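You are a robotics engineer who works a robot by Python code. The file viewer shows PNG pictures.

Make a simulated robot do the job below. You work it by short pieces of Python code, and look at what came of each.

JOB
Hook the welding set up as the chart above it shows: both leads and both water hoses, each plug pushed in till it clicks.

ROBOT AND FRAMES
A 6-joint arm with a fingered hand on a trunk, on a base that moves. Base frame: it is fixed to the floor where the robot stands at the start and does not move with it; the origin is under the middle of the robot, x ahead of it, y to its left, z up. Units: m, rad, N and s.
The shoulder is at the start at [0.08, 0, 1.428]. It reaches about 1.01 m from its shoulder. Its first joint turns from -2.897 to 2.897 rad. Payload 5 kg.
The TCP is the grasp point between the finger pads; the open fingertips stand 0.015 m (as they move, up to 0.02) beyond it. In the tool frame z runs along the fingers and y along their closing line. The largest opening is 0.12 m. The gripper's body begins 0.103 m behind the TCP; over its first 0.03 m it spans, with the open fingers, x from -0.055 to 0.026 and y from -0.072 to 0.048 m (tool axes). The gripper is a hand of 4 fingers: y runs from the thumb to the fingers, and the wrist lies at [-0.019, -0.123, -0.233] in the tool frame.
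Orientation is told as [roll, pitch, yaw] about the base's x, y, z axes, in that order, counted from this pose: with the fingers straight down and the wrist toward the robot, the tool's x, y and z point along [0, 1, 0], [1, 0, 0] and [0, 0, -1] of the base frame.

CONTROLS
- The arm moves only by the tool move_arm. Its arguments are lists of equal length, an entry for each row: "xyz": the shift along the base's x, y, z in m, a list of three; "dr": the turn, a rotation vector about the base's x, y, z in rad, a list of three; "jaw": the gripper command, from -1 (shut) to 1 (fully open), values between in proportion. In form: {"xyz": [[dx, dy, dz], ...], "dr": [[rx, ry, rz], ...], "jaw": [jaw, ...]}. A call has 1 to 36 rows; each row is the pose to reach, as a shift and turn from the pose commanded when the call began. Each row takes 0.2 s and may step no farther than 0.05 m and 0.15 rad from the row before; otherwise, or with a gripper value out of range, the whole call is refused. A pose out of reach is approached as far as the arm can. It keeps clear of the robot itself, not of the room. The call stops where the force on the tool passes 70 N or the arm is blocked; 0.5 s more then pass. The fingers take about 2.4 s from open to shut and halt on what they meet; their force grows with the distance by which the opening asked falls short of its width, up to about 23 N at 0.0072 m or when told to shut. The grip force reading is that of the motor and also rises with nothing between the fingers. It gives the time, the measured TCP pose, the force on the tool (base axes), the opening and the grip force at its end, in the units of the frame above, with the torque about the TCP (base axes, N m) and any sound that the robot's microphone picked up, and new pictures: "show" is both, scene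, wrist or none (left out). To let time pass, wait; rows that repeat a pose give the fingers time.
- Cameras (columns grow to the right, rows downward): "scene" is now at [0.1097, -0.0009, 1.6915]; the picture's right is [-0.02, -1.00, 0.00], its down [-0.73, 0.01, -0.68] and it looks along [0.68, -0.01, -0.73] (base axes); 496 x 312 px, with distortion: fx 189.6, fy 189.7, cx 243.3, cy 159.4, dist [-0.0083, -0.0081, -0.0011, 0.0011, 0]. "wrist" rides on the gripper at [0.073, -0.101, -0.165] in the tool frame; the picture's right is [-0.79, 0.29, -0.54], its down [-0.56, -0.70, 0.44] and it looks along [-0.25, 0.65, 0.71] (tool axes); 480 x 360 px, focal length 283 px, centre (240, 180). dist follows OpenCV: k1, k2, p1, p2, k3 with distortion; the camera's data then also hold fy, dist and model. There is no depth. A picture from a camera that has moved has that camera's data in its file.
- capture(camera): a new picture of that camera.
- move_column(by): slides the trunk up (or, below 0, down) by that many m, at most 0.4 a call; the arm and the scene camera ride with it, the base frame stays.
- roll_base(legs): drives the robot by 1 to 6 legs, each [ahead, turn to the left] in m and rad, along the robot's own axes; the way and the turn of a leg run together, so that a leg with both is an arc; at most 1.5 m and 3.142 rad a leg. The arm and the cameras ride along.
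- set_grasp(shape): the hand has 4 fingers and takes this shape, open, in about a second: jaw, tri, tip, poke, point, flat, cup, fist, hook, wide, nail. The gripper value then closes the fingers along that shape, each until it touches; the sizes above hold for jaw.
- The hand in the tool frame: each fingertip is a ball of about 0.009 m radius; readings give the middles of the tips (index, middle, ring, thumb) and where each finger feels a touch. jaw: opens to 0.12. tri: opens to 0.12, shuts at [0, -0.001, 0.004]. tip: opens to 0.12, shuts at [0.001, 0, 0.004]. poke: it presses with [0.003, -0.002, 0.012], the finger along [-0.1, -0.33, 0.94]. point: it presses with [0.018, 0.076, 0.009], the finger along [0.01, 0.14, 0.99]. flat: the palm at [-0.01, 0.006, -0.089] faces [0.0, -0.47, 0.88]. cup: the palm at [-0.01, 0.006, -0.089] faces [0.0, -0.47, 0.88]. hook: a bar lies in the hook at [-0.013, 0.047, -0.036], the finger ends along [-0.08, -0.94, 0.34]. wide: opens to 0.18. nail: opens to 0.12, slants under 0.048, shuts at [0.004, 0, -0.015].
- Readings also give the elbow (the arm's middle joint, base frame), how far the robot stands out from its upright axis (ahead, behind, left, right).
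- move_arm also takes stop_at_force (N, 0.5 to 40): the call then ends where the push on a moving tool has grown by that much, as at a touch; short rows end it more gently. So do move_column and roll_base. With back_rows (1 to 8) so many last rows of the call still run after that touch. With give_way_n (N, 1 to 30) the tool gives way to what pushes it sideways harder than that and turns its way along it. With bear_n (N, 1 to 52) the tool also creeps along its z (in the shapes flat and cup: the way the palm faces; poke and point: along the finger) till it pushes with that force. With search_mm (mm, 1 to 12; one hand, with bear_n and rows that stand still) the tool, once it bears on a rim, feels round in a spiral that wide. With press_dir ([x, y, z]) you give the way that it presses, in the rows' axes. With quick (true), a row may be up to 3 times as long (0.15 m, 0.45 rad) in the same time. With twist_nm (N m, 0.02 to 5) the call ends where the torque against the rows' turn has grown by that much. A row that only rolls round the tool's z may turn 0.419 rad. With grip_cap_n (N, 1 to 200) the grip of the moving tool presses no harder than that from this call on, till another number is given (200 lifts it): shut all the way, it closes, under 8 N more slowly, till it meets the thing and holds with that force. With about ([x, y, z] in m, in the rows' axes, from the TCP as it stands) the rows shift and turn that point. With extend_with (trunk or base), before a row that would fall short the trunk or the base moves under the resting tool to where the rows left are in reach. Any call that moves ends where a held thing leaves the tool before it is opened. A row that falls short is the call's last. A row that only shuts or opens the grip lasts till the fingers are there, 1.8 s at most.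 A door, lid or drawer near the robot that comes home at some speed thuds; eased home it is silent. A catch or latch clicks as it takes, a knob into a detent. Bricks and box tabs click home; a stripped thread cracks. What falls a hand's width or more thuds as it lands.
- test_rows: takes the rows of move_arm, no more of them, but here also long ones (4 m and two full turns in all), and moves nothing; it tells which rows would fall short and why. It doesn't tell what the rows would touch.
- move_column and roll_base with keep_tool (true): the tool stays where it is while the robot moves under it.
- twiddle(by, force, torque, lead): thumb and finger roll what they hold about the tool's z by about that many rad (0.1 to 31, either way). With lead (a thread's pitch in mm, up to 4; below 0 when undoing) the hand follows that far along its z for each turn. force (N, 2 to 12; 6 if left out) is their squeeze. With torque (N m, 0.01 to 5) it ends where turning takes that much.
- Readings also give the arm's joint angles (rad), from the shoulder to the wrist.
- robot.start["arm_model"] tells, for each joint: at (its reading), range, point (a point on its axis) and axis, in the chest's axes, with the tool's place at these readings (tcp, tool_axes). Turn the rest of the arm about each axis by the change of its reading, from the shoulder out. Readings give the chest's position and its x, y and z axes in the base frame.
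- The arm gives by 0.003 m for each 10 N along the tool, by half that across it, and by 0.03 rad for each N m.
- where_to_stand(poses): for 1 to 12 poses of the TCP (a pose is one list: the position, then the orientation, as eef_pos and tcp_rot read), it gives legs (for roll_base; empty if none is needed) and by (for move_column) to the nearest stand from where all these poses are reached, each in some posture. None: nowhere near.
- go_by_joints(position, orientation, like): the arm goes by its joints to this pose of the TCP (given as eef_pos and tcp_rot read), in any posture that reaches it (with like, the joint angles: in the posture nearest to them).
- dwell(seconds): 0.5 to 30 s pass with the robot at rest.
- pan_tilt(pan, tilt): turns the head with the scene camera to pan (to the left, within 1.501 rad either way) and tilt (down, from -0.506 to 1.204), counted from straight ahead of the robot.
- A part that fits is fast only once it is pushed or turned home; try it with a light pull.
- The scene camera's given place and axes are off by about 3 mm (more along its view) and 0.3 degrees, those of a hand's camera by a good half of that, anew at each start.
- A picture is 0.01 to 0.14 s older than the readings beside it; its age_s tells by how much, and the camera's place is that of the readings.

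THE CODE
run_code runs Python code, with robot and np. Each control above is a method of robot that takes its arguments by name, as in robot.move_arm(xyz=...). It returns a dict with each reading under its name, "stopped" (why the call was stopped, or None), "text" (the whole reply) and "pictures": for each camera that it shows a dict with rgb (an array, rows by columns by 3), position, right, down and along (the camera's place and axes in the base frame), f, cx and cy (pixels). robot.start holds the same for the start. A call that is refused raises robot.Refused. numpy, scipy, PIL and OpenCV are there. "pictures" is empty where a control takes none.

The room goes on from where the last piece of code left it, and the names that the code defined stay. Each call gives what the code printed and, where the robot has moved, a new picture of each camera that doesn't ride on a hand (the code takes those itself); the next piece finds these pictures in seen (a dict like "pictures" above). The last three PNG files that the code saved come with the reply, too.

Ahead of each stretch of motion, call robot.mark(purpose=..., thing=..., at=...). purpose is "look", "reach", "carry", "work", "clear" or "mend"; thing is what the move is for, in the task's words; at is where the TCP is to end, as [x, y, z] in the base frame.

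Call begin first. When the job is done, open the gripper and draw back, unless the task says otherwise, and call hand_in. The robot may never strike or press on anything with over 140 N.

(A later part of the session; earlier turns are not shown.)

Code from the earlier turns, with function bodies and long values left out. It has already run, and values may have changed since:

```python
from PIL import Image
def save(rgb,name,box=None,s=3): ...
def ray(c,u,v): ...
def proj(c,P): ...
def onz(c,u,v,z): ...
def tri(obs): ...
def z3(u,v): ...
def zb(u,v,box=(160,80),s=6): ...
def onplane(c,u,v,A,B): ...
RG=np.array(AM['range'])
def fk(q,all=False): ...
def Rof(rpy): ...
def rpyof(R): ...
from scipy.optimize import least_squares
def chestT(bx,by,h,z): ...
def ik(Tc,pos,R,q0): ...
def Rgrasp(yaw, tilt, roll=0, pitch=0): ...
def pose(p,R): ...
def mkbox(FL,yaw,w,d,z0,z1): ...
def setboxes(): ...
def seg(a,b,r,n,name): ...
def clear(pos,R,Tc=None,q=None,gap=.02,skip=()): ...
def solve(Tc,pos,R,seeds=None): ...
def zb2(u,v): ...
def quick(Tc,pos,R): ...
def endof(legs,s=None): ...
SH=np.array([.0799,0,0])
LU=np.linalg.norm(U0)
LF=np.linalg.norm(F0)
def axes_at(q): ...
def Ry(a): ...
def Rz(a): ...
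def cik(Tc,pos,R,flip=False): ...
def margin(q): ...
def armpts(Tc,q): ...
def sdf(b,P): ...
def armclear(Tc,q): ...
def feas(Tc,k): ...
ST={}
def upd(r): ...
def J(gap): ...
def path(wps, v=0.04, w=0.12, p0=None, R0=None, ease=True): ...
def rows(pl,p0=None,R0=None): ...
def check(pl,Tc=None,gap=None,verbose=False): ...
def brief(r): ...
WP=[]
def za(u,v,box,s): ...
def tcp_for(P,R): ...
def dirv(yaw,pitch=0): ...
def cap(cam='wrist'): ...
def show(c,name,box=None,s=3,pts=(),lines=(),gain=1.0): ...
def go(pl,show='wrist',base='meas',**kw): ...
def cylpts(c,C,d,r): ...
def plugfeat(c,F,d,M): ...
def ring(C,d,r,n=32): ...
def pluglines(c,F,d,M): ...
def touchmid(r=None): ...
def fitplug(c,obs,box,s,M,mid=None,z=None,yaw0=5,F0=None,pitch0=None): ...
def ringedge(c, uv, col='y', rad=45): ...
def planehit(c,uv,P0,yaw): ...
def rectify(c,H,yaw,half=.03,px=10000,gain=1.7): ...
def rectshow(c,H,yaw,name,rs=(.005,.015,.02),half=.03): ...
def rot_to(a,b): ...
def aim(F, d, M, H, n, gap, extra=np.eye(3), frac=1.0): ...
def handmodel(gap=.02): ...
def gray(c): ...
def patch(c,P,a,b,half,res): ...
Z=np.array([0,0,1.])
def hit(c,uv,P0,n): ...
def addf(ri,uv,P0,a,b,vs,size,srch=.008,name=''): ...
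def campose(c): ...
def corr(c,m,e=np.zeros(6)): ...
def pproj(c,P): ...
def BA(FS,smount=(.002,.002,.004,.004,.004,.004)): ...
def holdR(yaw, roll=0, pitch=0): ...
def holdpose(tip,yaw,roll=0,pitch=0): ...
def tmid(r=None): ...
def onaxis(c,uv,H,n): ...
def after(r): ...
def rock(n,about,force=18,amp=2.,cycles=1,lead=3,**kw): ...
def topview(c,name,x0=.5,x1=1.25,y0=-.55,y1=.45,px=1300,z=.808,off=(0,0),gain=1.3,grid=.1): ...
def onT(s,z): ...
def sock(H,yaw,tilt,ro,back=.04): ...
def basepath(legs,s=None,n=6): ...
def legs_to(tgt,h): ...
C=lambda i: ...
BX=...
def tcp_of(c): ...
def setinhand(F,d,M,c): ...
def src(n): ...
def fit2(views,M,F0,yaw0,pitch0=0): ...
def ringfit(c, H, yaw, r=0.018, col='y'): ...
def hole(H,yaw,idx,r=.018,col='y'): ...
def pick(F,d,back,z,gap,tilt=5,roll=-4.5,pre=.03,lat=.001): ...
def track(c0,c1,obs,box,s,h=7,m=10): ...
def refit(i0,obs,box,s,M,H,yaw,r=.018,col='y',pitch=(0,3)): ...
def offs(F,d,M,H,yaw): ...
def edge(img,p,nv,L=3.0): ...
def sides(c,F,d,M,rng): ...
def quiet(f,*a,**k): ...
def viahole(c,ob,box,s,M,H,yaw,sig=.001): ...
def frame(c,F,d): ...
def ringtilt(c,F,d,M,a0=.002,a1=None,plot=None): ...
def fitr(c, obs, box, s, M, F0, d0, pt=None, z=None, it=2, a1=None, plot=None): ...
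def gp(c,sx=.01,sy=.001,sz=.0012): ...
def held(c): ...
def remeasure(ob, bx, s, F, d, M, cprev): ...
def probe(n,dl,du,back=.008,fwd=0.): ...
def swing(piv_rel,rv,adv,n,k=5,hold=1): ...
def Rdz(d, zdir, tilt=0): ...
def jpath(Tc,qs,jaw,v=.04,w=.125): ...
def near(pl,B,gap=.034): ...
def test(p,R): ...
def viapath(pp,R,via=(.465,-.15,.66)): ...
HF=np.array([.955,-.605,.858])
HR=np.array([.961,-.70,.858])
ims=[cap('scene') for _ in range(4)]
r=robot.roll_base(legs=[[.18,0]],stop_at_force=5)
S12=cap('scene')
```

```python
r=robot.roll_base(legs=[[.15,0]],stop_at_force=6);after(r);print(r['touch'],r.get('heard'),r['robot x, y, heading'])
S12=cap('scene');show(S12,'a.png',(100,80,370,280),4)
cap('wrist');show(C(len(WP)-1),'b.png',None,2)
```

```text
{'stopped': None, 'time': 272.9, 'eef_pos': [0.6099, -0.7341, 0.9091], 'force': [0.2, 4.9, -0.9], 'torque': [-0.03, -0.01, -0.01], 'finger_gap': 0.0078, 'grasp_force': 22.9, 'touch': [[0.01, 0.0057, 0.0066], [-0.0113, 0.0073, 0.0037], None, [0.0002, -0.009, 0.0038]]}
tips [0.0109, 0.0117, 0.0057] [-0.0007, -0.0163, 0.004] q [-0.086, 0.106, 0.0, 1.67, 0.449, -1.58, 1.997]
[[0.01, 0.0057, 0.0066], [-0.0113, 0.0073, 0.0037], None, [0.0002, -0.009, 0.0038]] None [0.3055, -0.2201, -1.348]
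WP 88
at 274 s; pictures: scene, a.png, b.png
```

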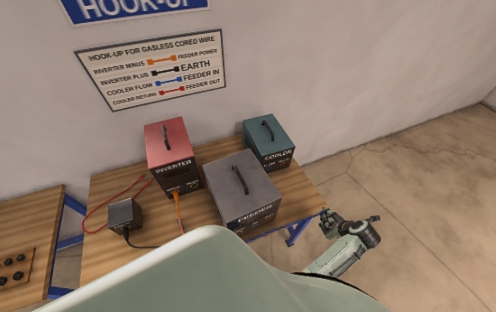

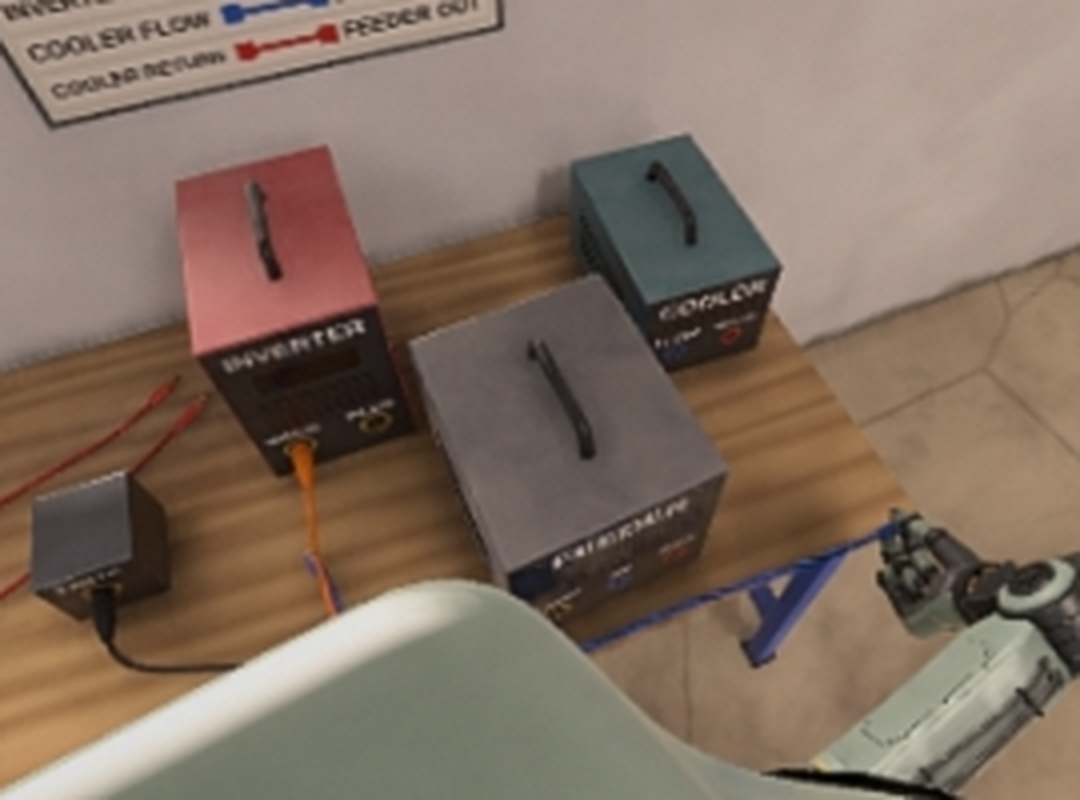

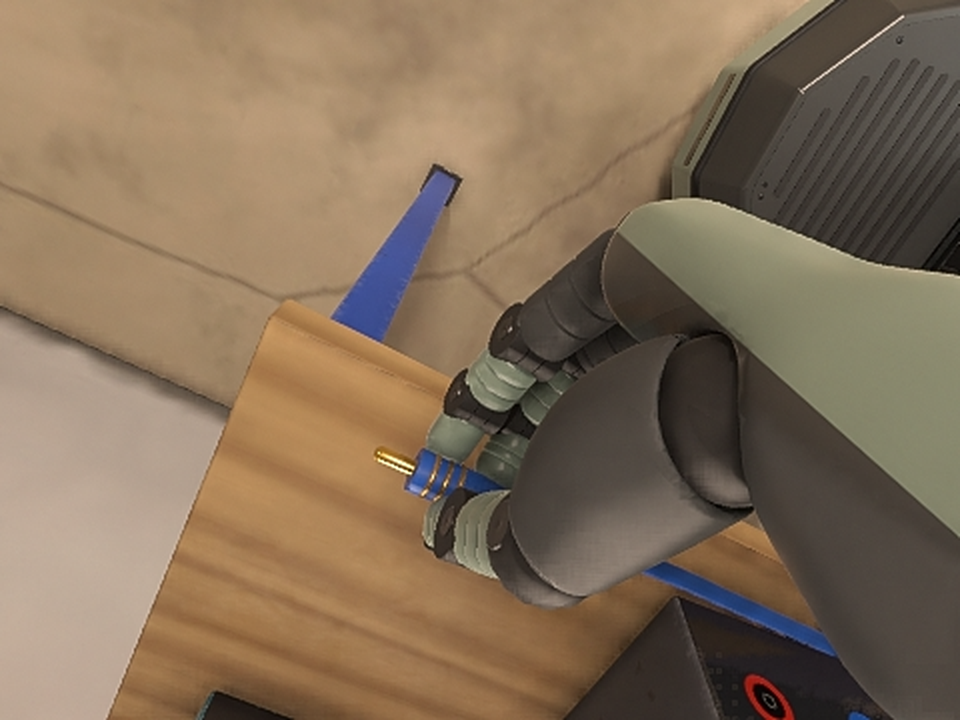

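```python
r=robot.roll_base(legs=[[.2,0]],stop_at_force=6);after(r);print(r['touch'],r.get('heard'),r['robot x, y, heading'])
S12=cap('scene');show(S12,'a.png',(100,80,370,280),4)
cap('wrist');show(C(len(WP)-1),'b.png',None,2)
```

```text
{'stopped': None, 'time': 278.2, 'eef_pos': [0.6544, -0.9288, 0.9083], 'force': [-1.0, 1.7, -1.0], 'torque': [-0.02, -0.03, 0.02], 'finger_gap': 0.0075, 'grasp_force': 23.0, 'touch': [[0.0119, 0.0063, 0.0072], [-0.0117, 0.006, 0.0043], None, [-0.0003, -0.0085, 0.0048]]}
tips [0.012, 0.0122, 0.0056] [0.0007, -0.0167, 0.0038] q [-0.086, 0.105, 0.0, 1.672, 0.449, -1.576, 1.997]
[[0.0119, 0.0063, 0.0072], [-0.0117, 0.006, 0.0043], None, [-0.0003, -0.0085, 0.0048]] None [0.3516, -0.4189, -1.35]
WP 89
at 279 s; pictures: scene, a.png, b.png
```

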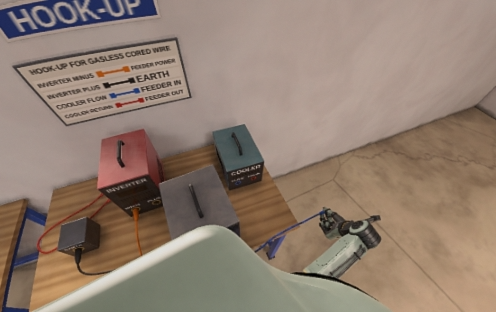

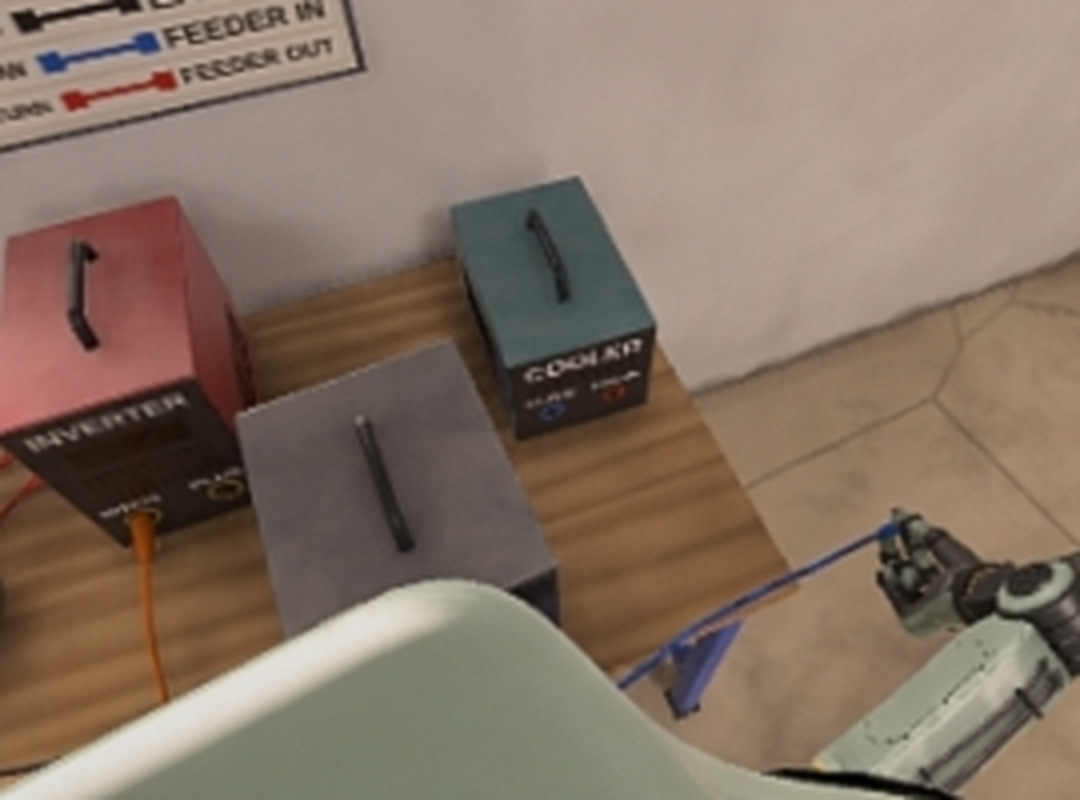

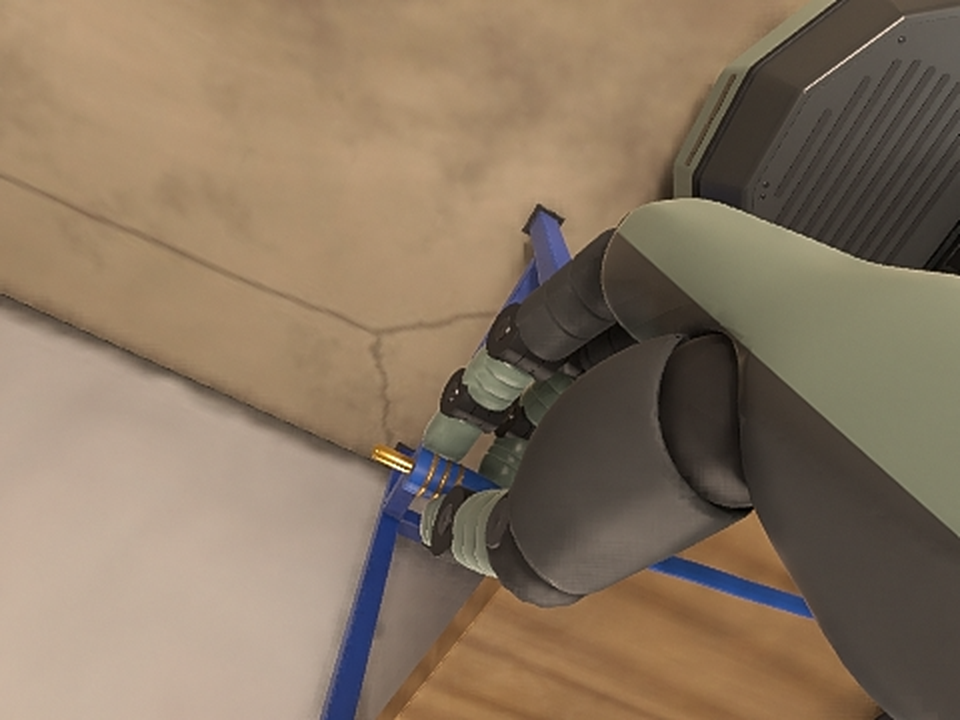

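```python
r=robot.dwell(seconds=.5);upd(r);print(r.get('mean force'),r['torque'])
ims=[cap('scene') for _ in range(4)];S13=dict(ims[0]);S13['rgb']=np.mean([i['rgb'] for i in ims],0).astype(np.uint8)
bxc=(205,118,285,198)
print(BX)
show(S13,'a.png',bxc,12,gain=1.3,pts=[HF,HR])
show(S13,'b.png',(200,180,340,290),8,gain=1.2)
```

```text
[-0.16, 1.75, -0.64] [0.01, -0.02, 0.03]
{'inv': ((0.9465, -0.02), 5.3, 0.2, 0.3, 0.29), 'feed': ((0.6473, -0.2853), 8.85, 0.2455, 0.3, 0.238), 'cool': ((0.95, -0.548), 3.5, 0.203, 0.3, 0.19), 'earth': ((0.822, 0.2225), 5, 0.11, 0.12, 0.109)}
at 281 s; pictures: scene, a.png, b.png
```

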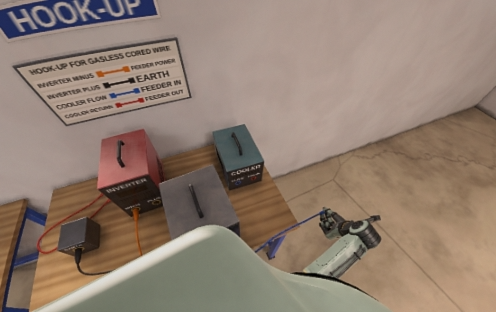

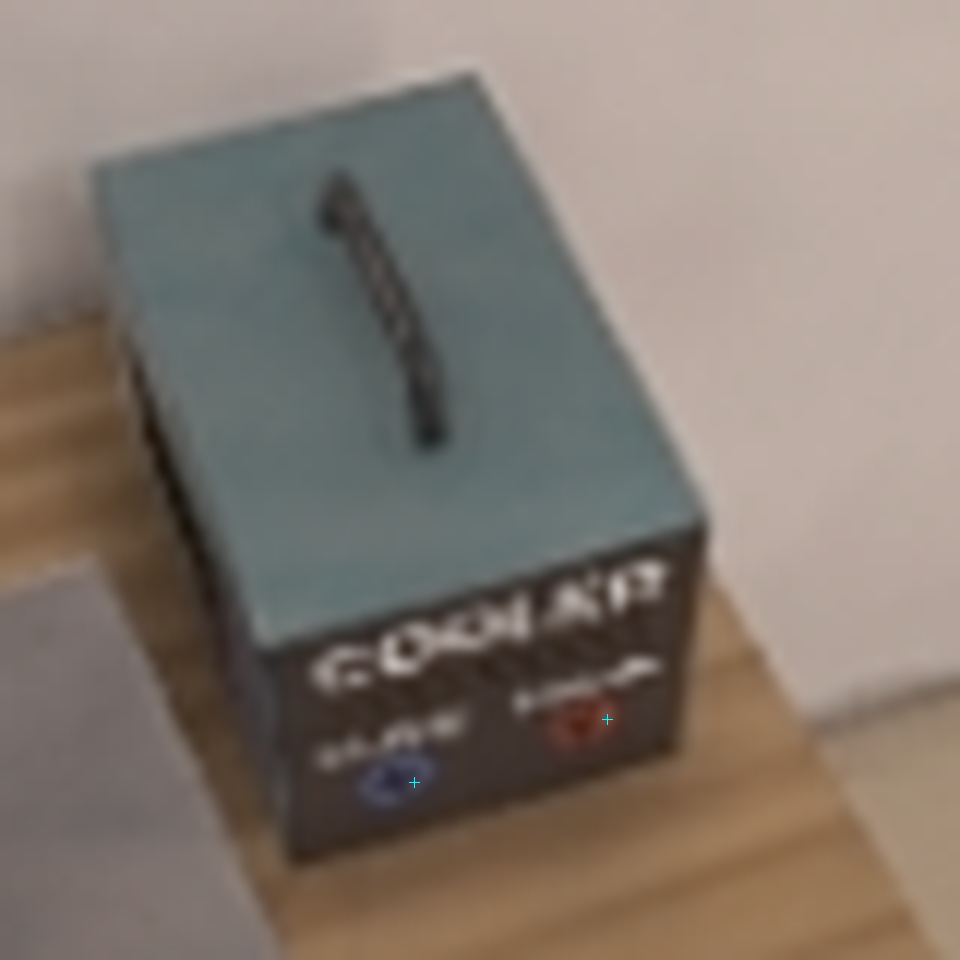

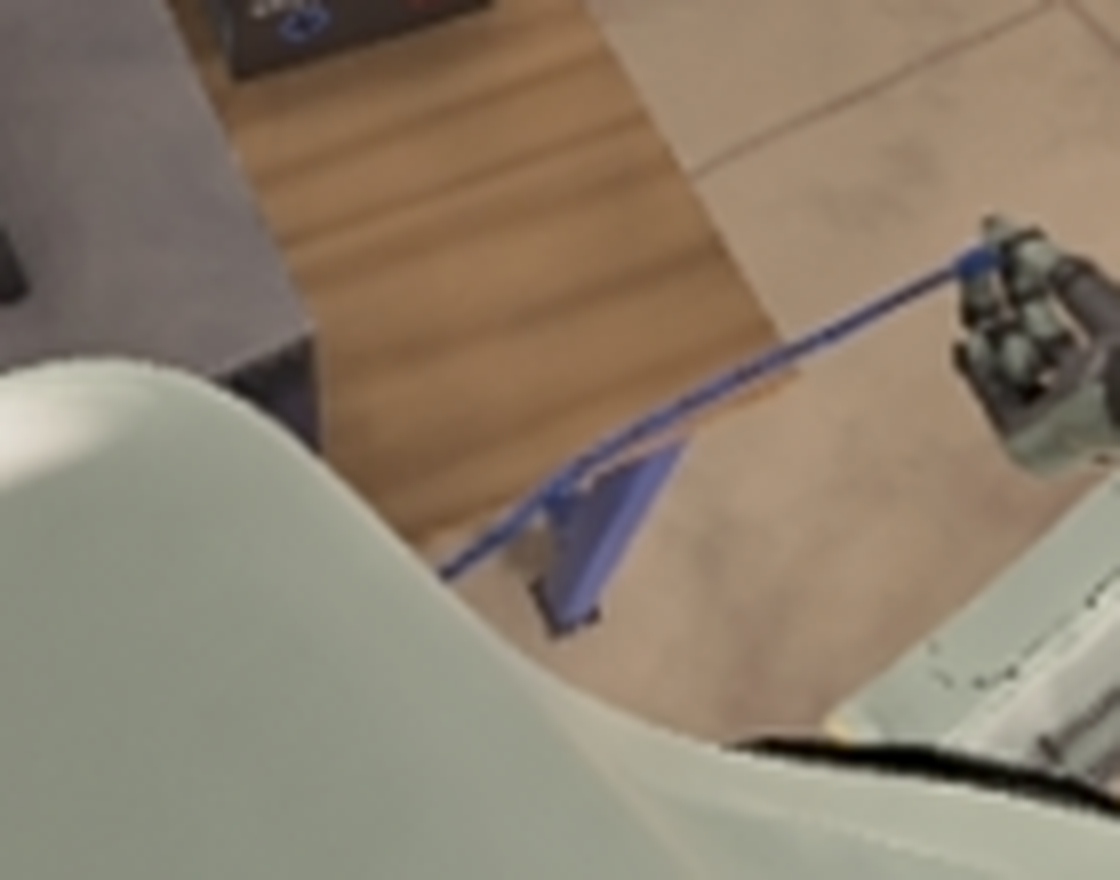

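```python
cs=dict(bFL=(292,866),bFR=(680,752),tFL=(262,648),tFR=(708,520),tBL=(95,165),tBR=(470,72))
def cornersC(x):
    n=dirv(x[2]);rt=np.cross(n,Z);o=np.array([x[0],x[1],.8])
    return dict(bFL=o,bFR=o+rt*x[3],tFL=o+Z*x[5],tFR=o+rt*x[3]+Z*x[5],tBL=o+n*x[4]+Z*x[5],tBR=o+n*x[4]+rt*x[3]+Z*x[5])
f=lambda x:np.concatenate([proj(S13,cornersC(x)[k])-za(*v,bxc,12) for k,v in cs.items()])
s_=least_squares(f,[.95,-.548,3.5,.2,.3,.19]);print(s_.x,s_.fun.round(2));xc=s_.x
print(onz(S13,*za(395,782,bxc,12),.858),onz(S13,*za(582,724,bxc,12),.858))
pl=path([((.735,-1.045,.885),holdR(-82,62,0),-1)],v=.03);check(pl)
robot.mark(purpose='work',thing='blue hose, drawn out of the tangle',at=[.735,-1.045,.885])
r=go(pl+[pl[-1]]*2,stop_at_force=8);print(r['touch'])
```

```text
[ 0.9614 -0.5456  2.2125  0.1963  0.3026  0.1815] [-0.04  0.11 -0.23 -0.13  0.24 -0.11  0.05  0.13 -0.27 -0.17  0.22  0.17]
[ 0.9577 -0.5967  0.858 ] [ 0.9623 -0.6879  0.858 ]
rows 7 joint margin 0.44 at 0 clear (0.107, 'curl', 'table') at 0 max dq 0.11 end q [-0.17  0.48  0.    1.08  0.39 -1.32  1.85]
{'stopped': None, 'time': 287.0, 'eef_pos': [0.7355, -1.045, 0.8858], 'force': [-0.4, 0.1, -1.4], 'mean force': [-0.16, 0.02, -1.44], 'torque': [-0.08, -0.03, -0.04], 'finger_gap': 0.0073, 'grasp_force': 22.7, 'touch': [[0.0119, 0.0047, 0.0058], [-0.0125, 0.0068, 0.0052], None, [0.001, -0.0096, 0.0045]], "joints allow a turn about the tool's z of": [0.698, -1.222], 'heard': 'thud'}
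tips [0.0131, 0.012, 0.004] [0.0007, -0.0167, 0.0038] q [-0.173, 0.475, 0.0, 1.084, 0.393, -1.326, 1.848]
err [0.0005 0.     0.0008] [0.0332 0.1021 0.041 ]
WP 90
[[0.0119, 0.0047, 0.0058], [-0.0125, 0.0068, 0.0052], None, [0.001, -0.0096, 0.0045]]
at 287 s; pictures: scene, w.png
```

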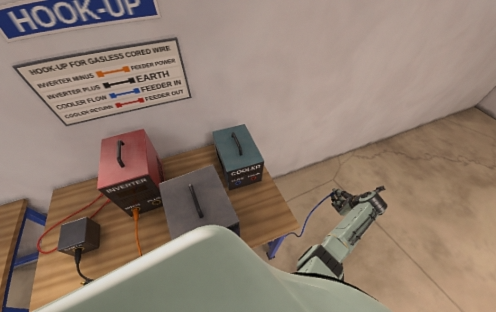

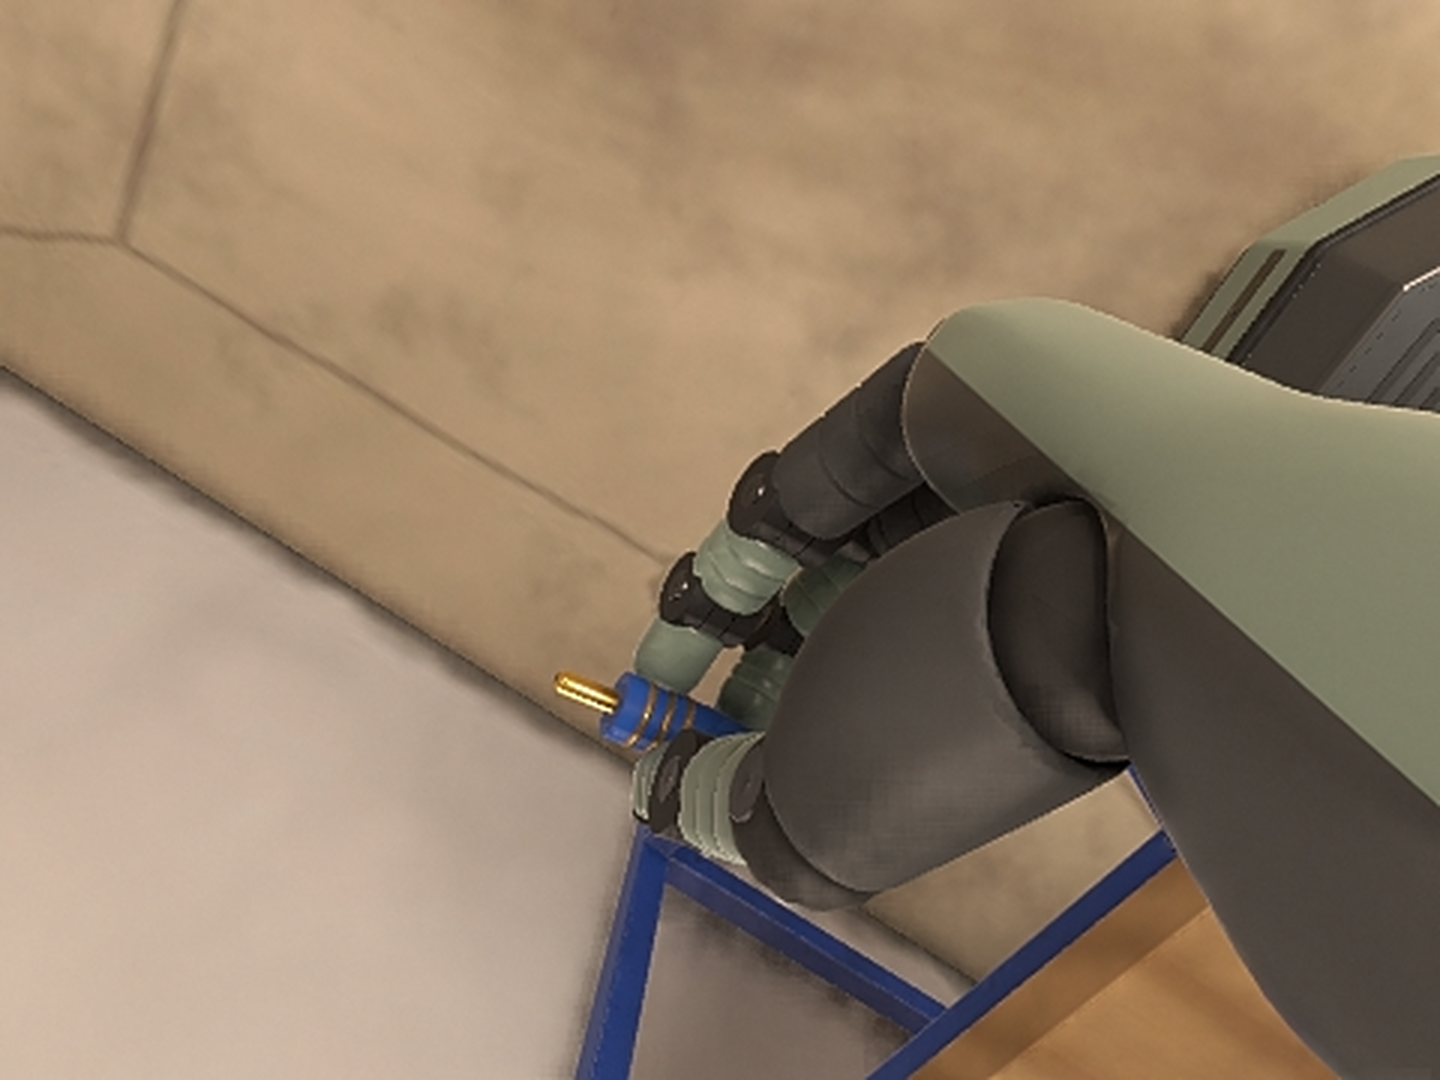

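```python
S14=seen['scene'];show(S14,'a.png',(240,170,380,290),8,gain=1.2);show(S14,'b.png',(20,190,200,310),6,gain=1.2)
BX['cool']=((.9614,-.5456),2.2,.196,.3,.182);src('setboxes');setboxes()
YC=2.2;HF=np.array([.9634,-.598,.858]);HR=np.array([.967,-.69,.858])
```

```text
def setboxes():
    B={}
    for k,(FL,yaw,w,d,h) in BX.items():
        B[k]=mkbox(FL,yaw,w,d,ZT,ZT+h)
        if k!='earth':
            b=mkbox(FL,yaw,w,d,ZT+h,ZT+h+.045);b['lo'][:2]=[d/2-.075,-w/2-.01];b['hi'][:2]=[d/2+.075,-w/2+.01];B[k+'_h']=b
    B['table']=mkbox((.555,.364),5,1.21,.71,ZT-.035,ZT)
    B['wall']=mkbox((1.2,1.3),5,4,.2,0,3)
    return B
at 287 s; pictures: a.png, b.png
```

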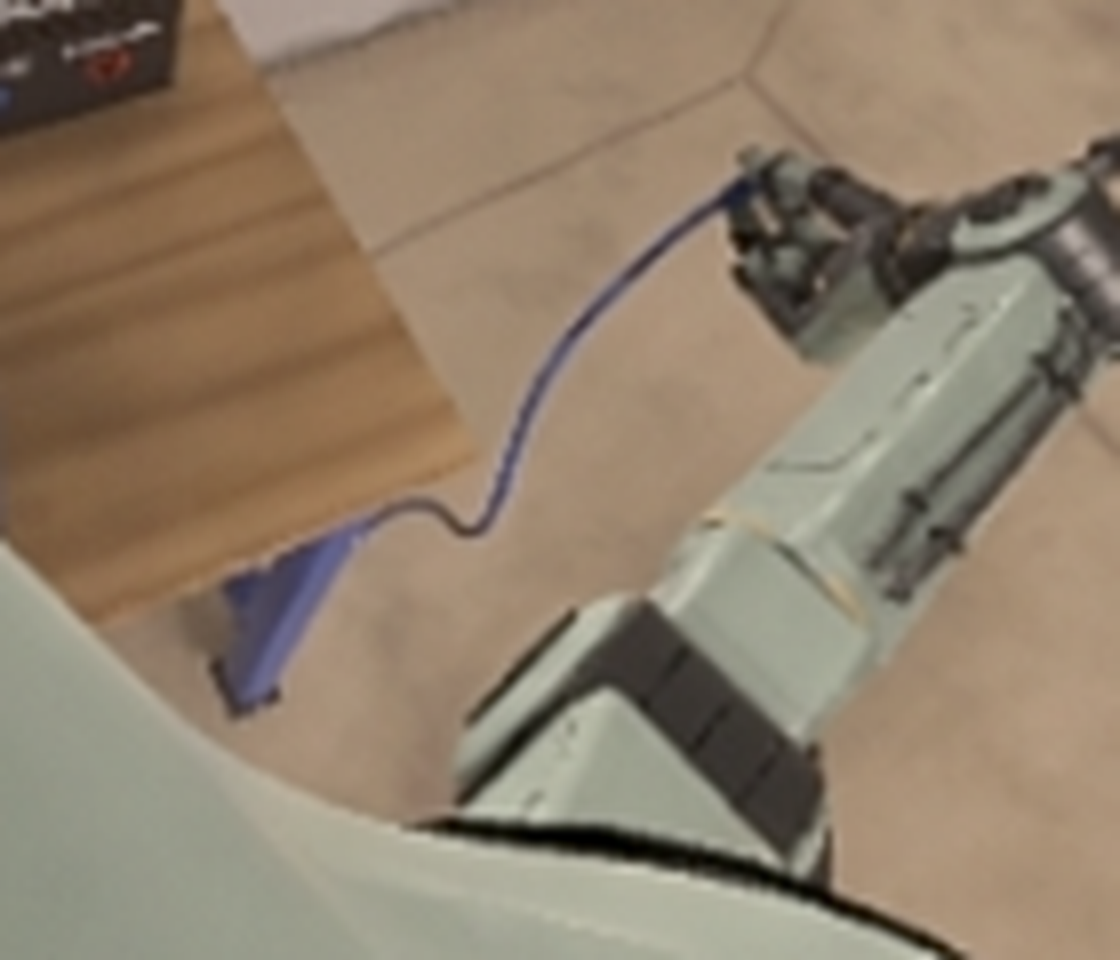

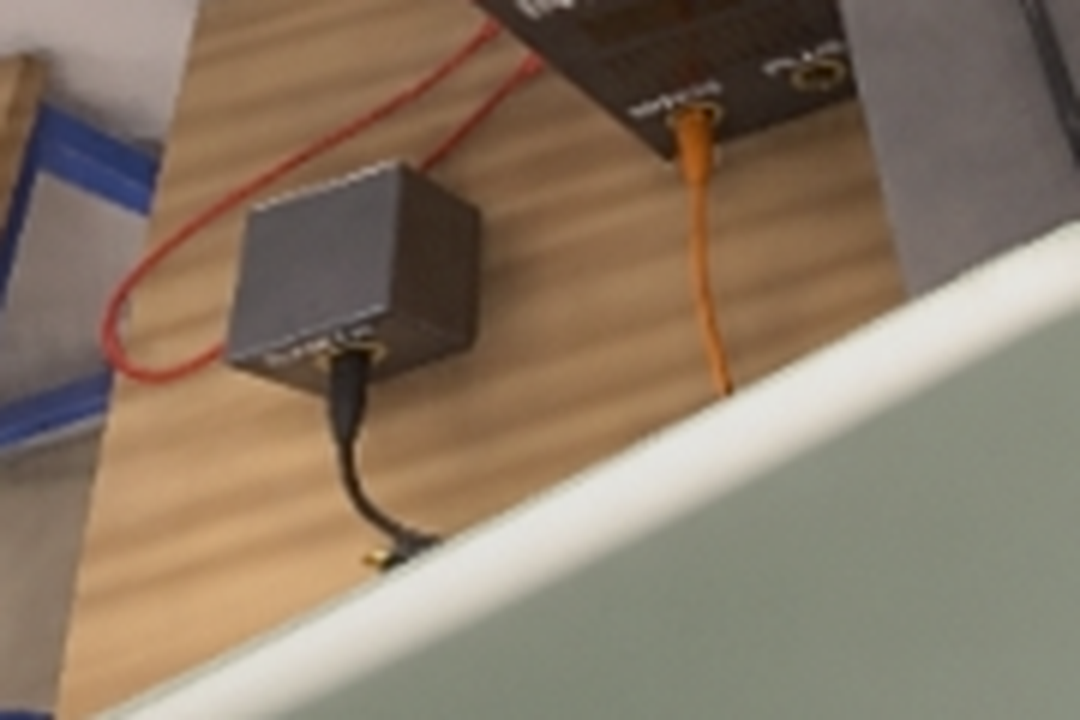

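```python
BOX=setboxes()
bxs=(240,170,380,290)
for uv in [(735,190),(620,285),(540,390),(505,480),(478,532),(420,503),(365,527),(245,705),(225,590)]:
    print(uv,[onz(S14,*za(*uv,bxs,8),z).round(3)[:2] for z in (.85,.7,.5,.35,.25,.15,0.0)])
show(S14,'a.png',(262,215,312,265),20,gain=1.3)
print(ST['r']['stands out'],ST['r']['robot x, y, heading'])
```

```text
(735, 190) [array([ 0.754, -1.054]), array([ 0.808, -1.153]), array([ 0.88 , -1.284]), array([ 0.935, -1.382]), array([ 0.971, -1.447]), array([ 1.007, -1.513]), array([ 1.061, -1.611])]
(620, 285) [array([ 0.717, -0.947]), array([ 0.765, -1.027]), array([ 0.829, -1.134]), array([ 0.877, -1.214]), array([ 0.909, -1.267]), array([ 0.941, -1.321]), array([ 0.989, -1.401])]
(540, 390) [array([ 0.671, -0.865]), array([ 0.711, -0.931]), array([ 0.765, -1.02 ]), array([ 0.805, -1.086]), array([ 0.832, -1.13 ]), array([ 0.859, -1.175]), array([ 0.899, -1.241])]
(505, 480) [array([ 0.628, -0.819]), array([ 0.661, -0.877]), array([ 0.706, -0.956]), array([ 0.739, -1.014]), array([ 0.761, -1.054]), array([ 0.783, -1.093]), array([ 0.817, -1.152])]
(478, 532) [array([ 0.606, -0.79 ]), array([ 0.636, -0.844]), array([ 0.675, -0.916]), array([ 0.705, -0.97 ]), array([ 0.725, -1.006]), array([ 0.744, -1.041]), array([ 0.774, -1.095])]
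(420, 503) [array([ 0.631, -0.766]), array([ 0.665, -0.815]), array([ 0.71 , -0.882]), array([ 0.743, -0.932]), array([ 0.766, -0.965]), array([ 0.788, -0.998]), array([ 0.822, -1.048])]
(365, 527) [array([ 0.628, -0.729]), array([ 0.661, -0.773]), array([ 0.705, -0.832]), array([ 0.739, -0.875]), array([ 0.761, -0.904]), array([ 0.783, -0.934]), array([ 0.816, -0.977])]
(245, 705) [array([ 0.562, -0.629]), array([ 0.584, -0.656]), array([ 0.613, -0.692]), array([ 0.636, -0.719]), array([ 0.65 , -0.736]), array([ 0.665, -0.754]), array([ 0.687, -0.781])]
(225, 590) [array([ 0.62, -0.64]), array([ 0.651, -0.669]), array([ 0.694, -0.707]), array([ 0.726, -0.736]), array([ 0.747, -0.755]), array([ 0.768, -0.775]), array([ 0.8  , -0.803])]
[0.751, 0.296, 0.338, 0.338] [0.3516, -0.4188, -1.35]
at 287 s; pictures: a.png
```

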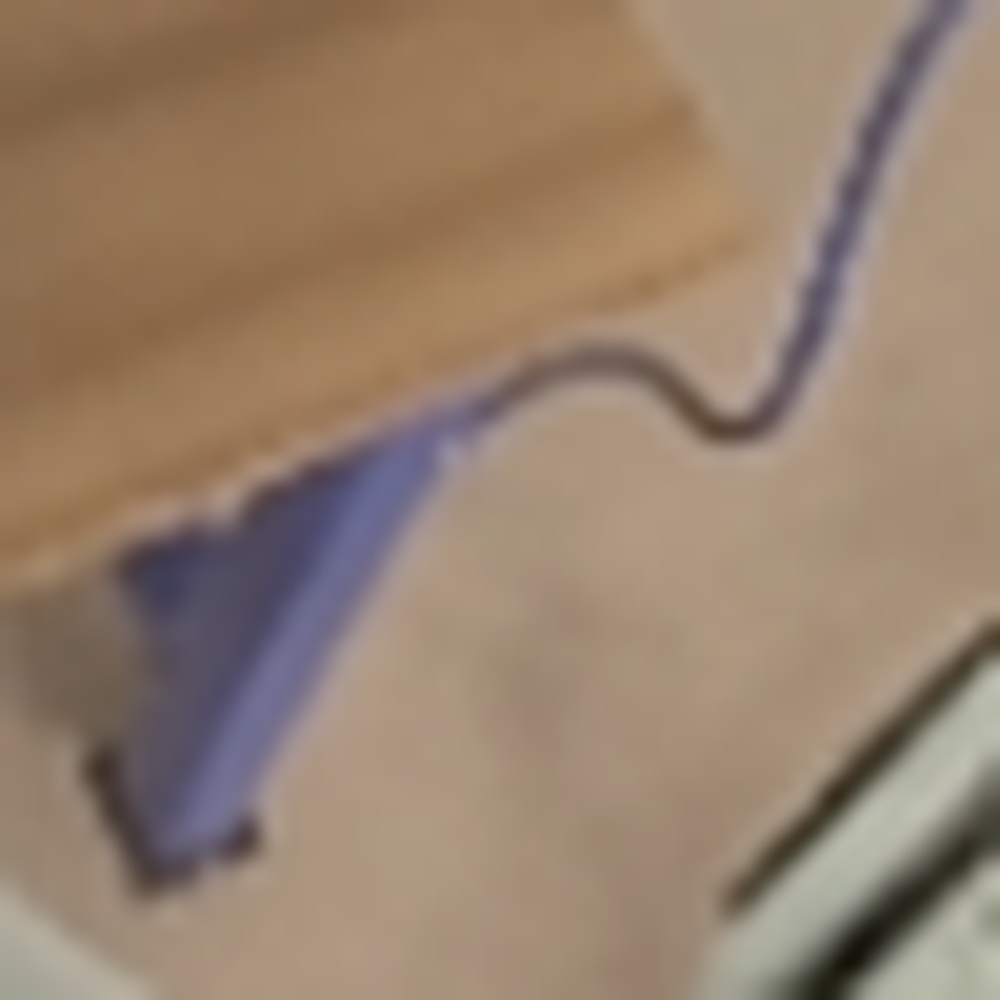

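```python
nC=dirv(YC)
pA,RA=holdpose(HF-nC*.15+np.array([0,-.02,.025]),YC-3,52)
pl=path([((.655,-.97,.915),holdR(-65,62,8),-1),((.65,-.85,.92),holdR(-38,60,8),-1),((.70,-.72,.905),holdR(-15,58,4),-1),(pA,RA,-1)],v=.03,w=.1);check(pl)
print([ (round(margin(cik(ST['Tc'],p_,R_)),2)) for p_,R_,_ in pl])
print(robot.test_rows(**rows(pl))['text'])
for roll in (30,45,55):
    p_,R_=holdpose(HF+nC*.014,YC,roll);q=cik(ST['Tc'],p_,R_);print(roll,q.round(2),clear(p_,R_,ST['Tc'],q,skip=('cool',)),clear(p_-nC*.02,R_,ST['Tc'],q))
```

```text
rows 19 joint margin 0.14 at 13 clear (0.053, 'knuck', 'table') at 18 max dq 0.12 end q [-0.75  0.12  0.    1.66  0.3  -1.8   1.11]
[0.65, 0.58, 0.52, 0.48, 0.44, 0.39, 0.33, 0.29, 0.24, 0.2, 0.17, 0.16, 0.15, 0.14, 0.15, 0.16, 0.18, 0.2, 0.2]
every row is in reach
fingertips at the last pose, as now bent (base frame): [[0.788, -0.632, 0.875], [0.765, -0.631, 0.874], [0.733, -0.677, 0.928], [0.776, -0.624, 0.887]]
30 [-1.11  0.39  0.    1.28 -0.08 -1.51  1.34] [(0.035, 'fore', 'feed'), (0.051, 'cam', 'cool_h')] [(0.021, 'index', 'cool'), (0.035, 'fore', 'feed')]
45 [-1.    0.45  0.    1.14  0.18 -1.52  1.23] [(0.036, 'knuck', 'table'), (0.037, 'cam', 'cool_h')] [(0.021, 'index', 'cool'), (0.036, 'knuck', 'table')]
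55 [-0.93  0.52  0.    0.98  0.34 -1.52  1.16] [(0.025, 'knuck', 'table'), (0.041, 'cam', 'cool_h')] [(0.021, 'index', 'cool'), (0.025, 'knuck', 'table')]
at 291 s; pictures: scene
```

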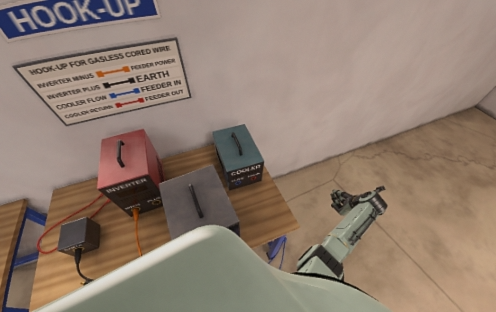

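```python
r=robot.capture(camera='wrist');print({k:v for k,v in r.items() if k not in('pictures',)})
cap('wrist');show(C(len(WP)-1),'b.png',None,2)
S15=cap('scene');show(S15,'a.png',(240,170,380,290),8,gain=1.2)
```

```text
{'stopped': None, 'text': 'taken', 'taken': ''}
WP 91
at 291 s; pictures: b.png, a.png
```

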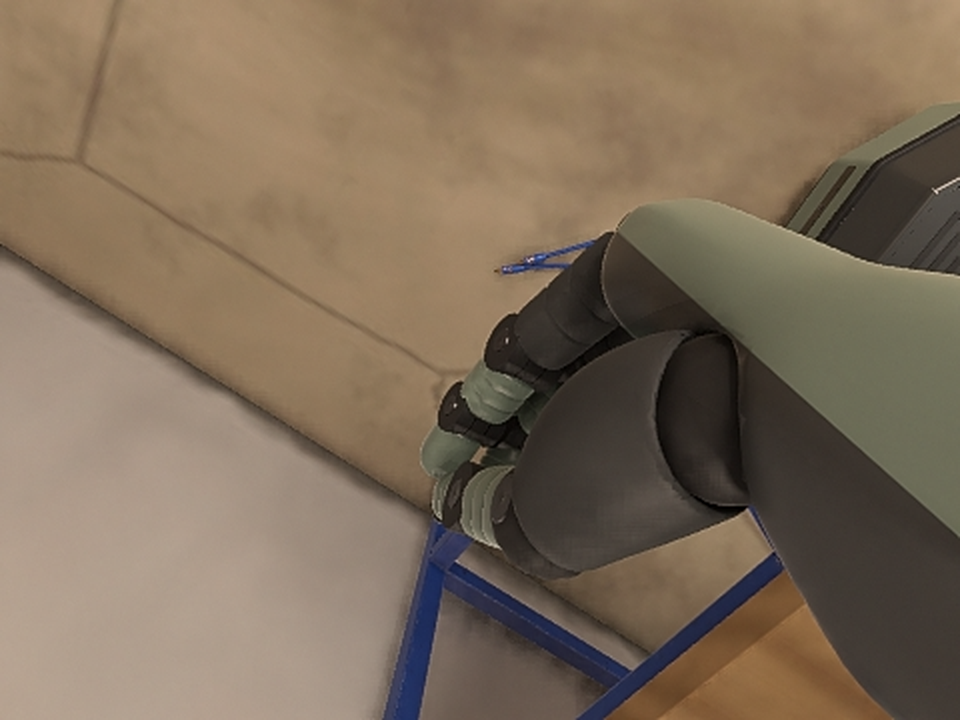

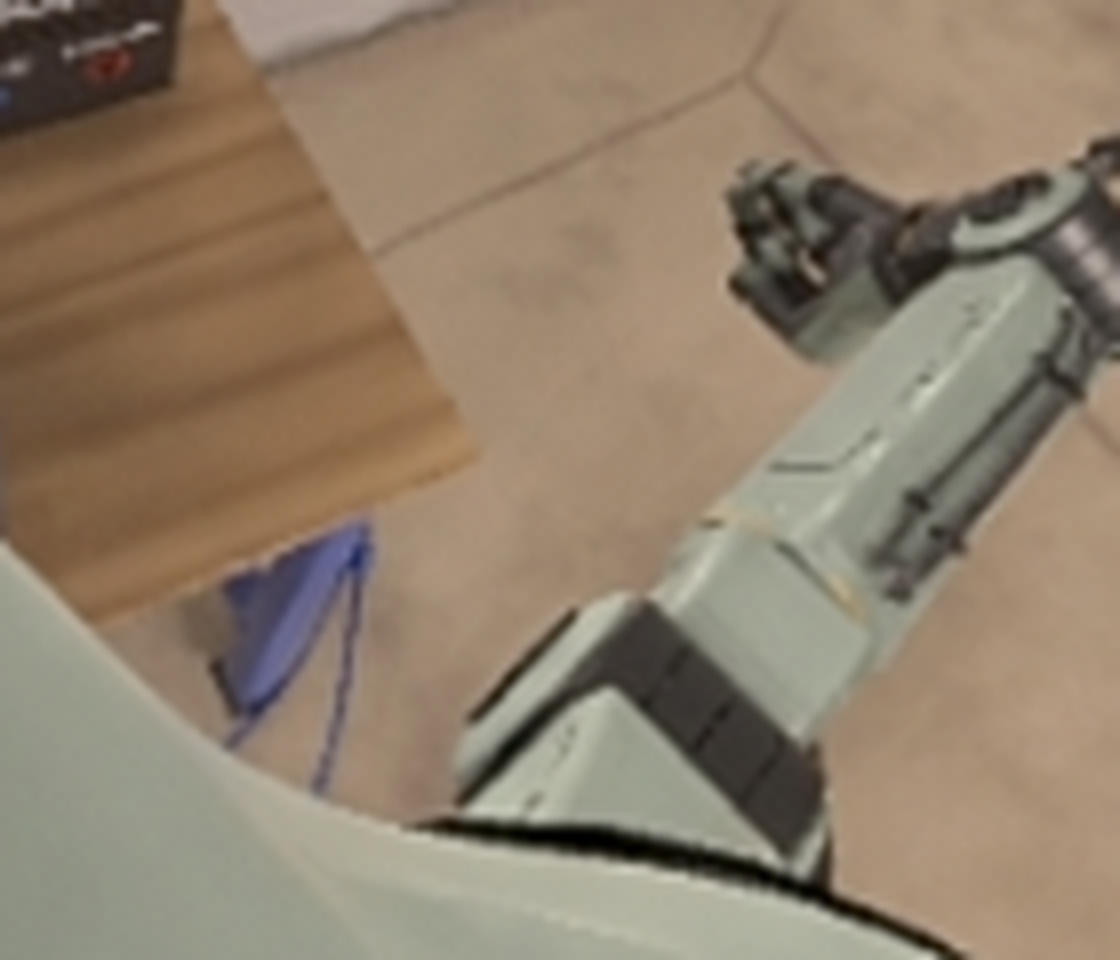

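```python
r=robot.dwell(seconds=.5);upd(r);print({k:v for k,v in r.items() if k not in('pictures','text')})
c=C(91);show(c,'a.png',(235,105,315,150),14,gain=1.1)
for uv in [(360,540),(355,570),(340,680),(320,790),(270,700),(230,745)]:
    print(uv,onz(S15,*za(*uv,bxs,8),.006).round(3))
for uv in [(247,135.5),(252,135),(262,130.5),(295,121),(284,133)]:
    print(uv,onz(c,*uv,.008).round(3))
print(SH,LU,LF,RG)
```

```text
{'stopped': None, 'time': 291.6, 'eef_pos': [0.7351, -1.0451, 0.886], 'tcp_rot': [0.203, 1.08, -2.918], 'force': [1.0, -0.2, -0.4], 'mean force': [-0.03, 0.31, 0.1], 'torque': [0.0, -0.05, 0.0], 'finger_gap': 0.0001, 'grasp_force': 22.6, 'shape': 'tri', 'fingertips': [[0.0101, 0.0043, 0.0048], [-0.0117, 0.0059, 0.0031], [-0.0334, -0.0083, -0.0725], [-0.0013, -0.0027, 0.0017]], 'joint angles': [-0.171, 0.475, 0.0, 1.082, 0.393, -1.328, 1.85], 'elbow': [0.4549, -0.6994, 1.1441], 'trunk travel left (down, up)': [-0.766, 0.074], 'robot x, y, heading': [0.3516, -0.4188, -1.35], 'stands out': [0.751, 0.296, 0.338, 0.338], 'chest position': [0.3504, -0.4156, 1.4865], 'chest axes': [[0.2219, -0.9751, -0.0001], [0.9751, 0.2219, 0.0], [0.0, 0.0, 1.0]], 'head pan, tilt': [1.049, 0.899]}
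(360, 540) [ 0.803 -0.965  0.006]
(355, 570) [ 0.776 -0.946  0.006]
(340, 680) [ 0.679 -0.885  0.006]
(320, 790) [ 0.591 -0.823  0.006]
(270, 700) [ 0.683 -0.807  0.006]
(230, 745) [ 0.656 -0.752  0.006]
(247, 135.5) [ 0.848 -0.997  0.008]
(252, 135) [ 0.834 -0.985  0.008]
(262, 130.5) [ 0.797 -0.968  0.008]
(295, 121) [ 0.692 -0.902  0.008]
(284, 133) [ 0.75  -0.901  0.008]
[0.0799 0.     0.    ] 0.4089650963101863 0.3420718730602283 [[-2.8623  2.8623]
 [-1.1519  2.1642]
 [ 0.      0.    ]
 [ 0.0349  2.5656]
 [-2.8623  2.8623]
 [-2.0071  2.0071]
 [-3.002   3.002 ]]
at 292 s; pictures: scene, a.png
```

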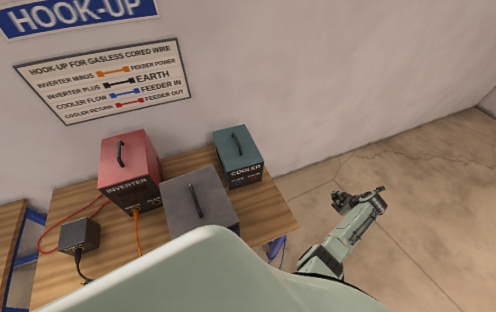

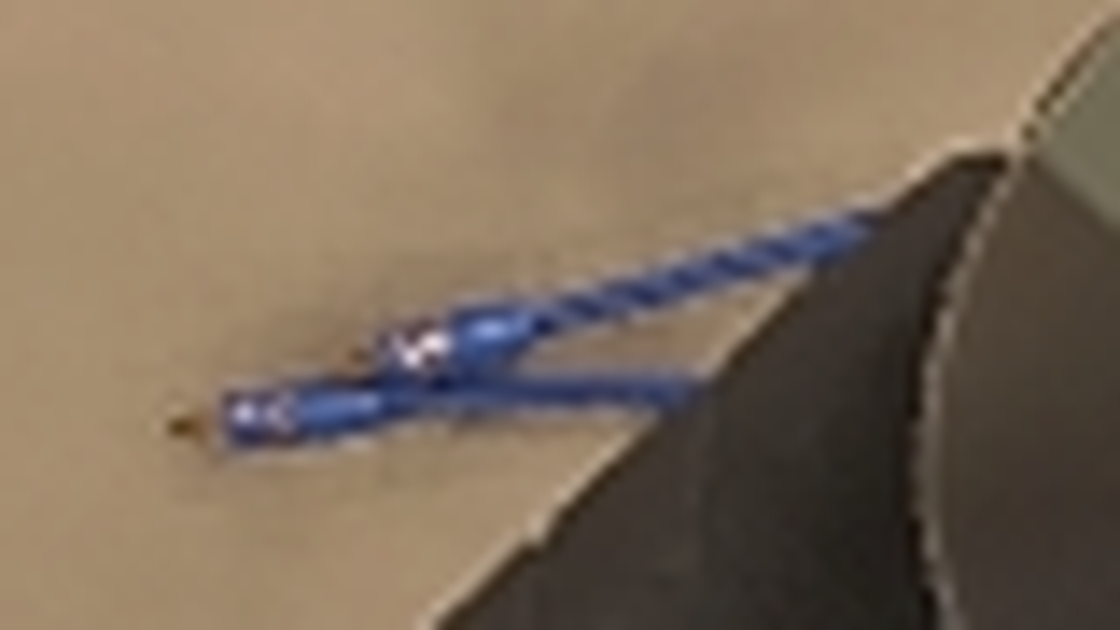

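```python
print(robot.start['stands out'],robot.start['eef_pos'])
show(C(85),'a.png',(0,10,130,160),6);show(C(87),'b.png',(60,50,210,180),6)
im=Image.new('RGB',(1500,900));im.paste(Image.open('a.png'),(0,0));im.paste(Image.open('b.png'),(700,0));im.save('a.png')
show(C(89),'b.png',(320,0,480,150),5);show(C(90),'c.png',(360,30,480,150),6)
```

```text
[0.582, 0.296, 0.611, 0.338] [0.4904, 0.5194, 1.1878]
at 292 s; pictures: a.png, b.png, c.png
```

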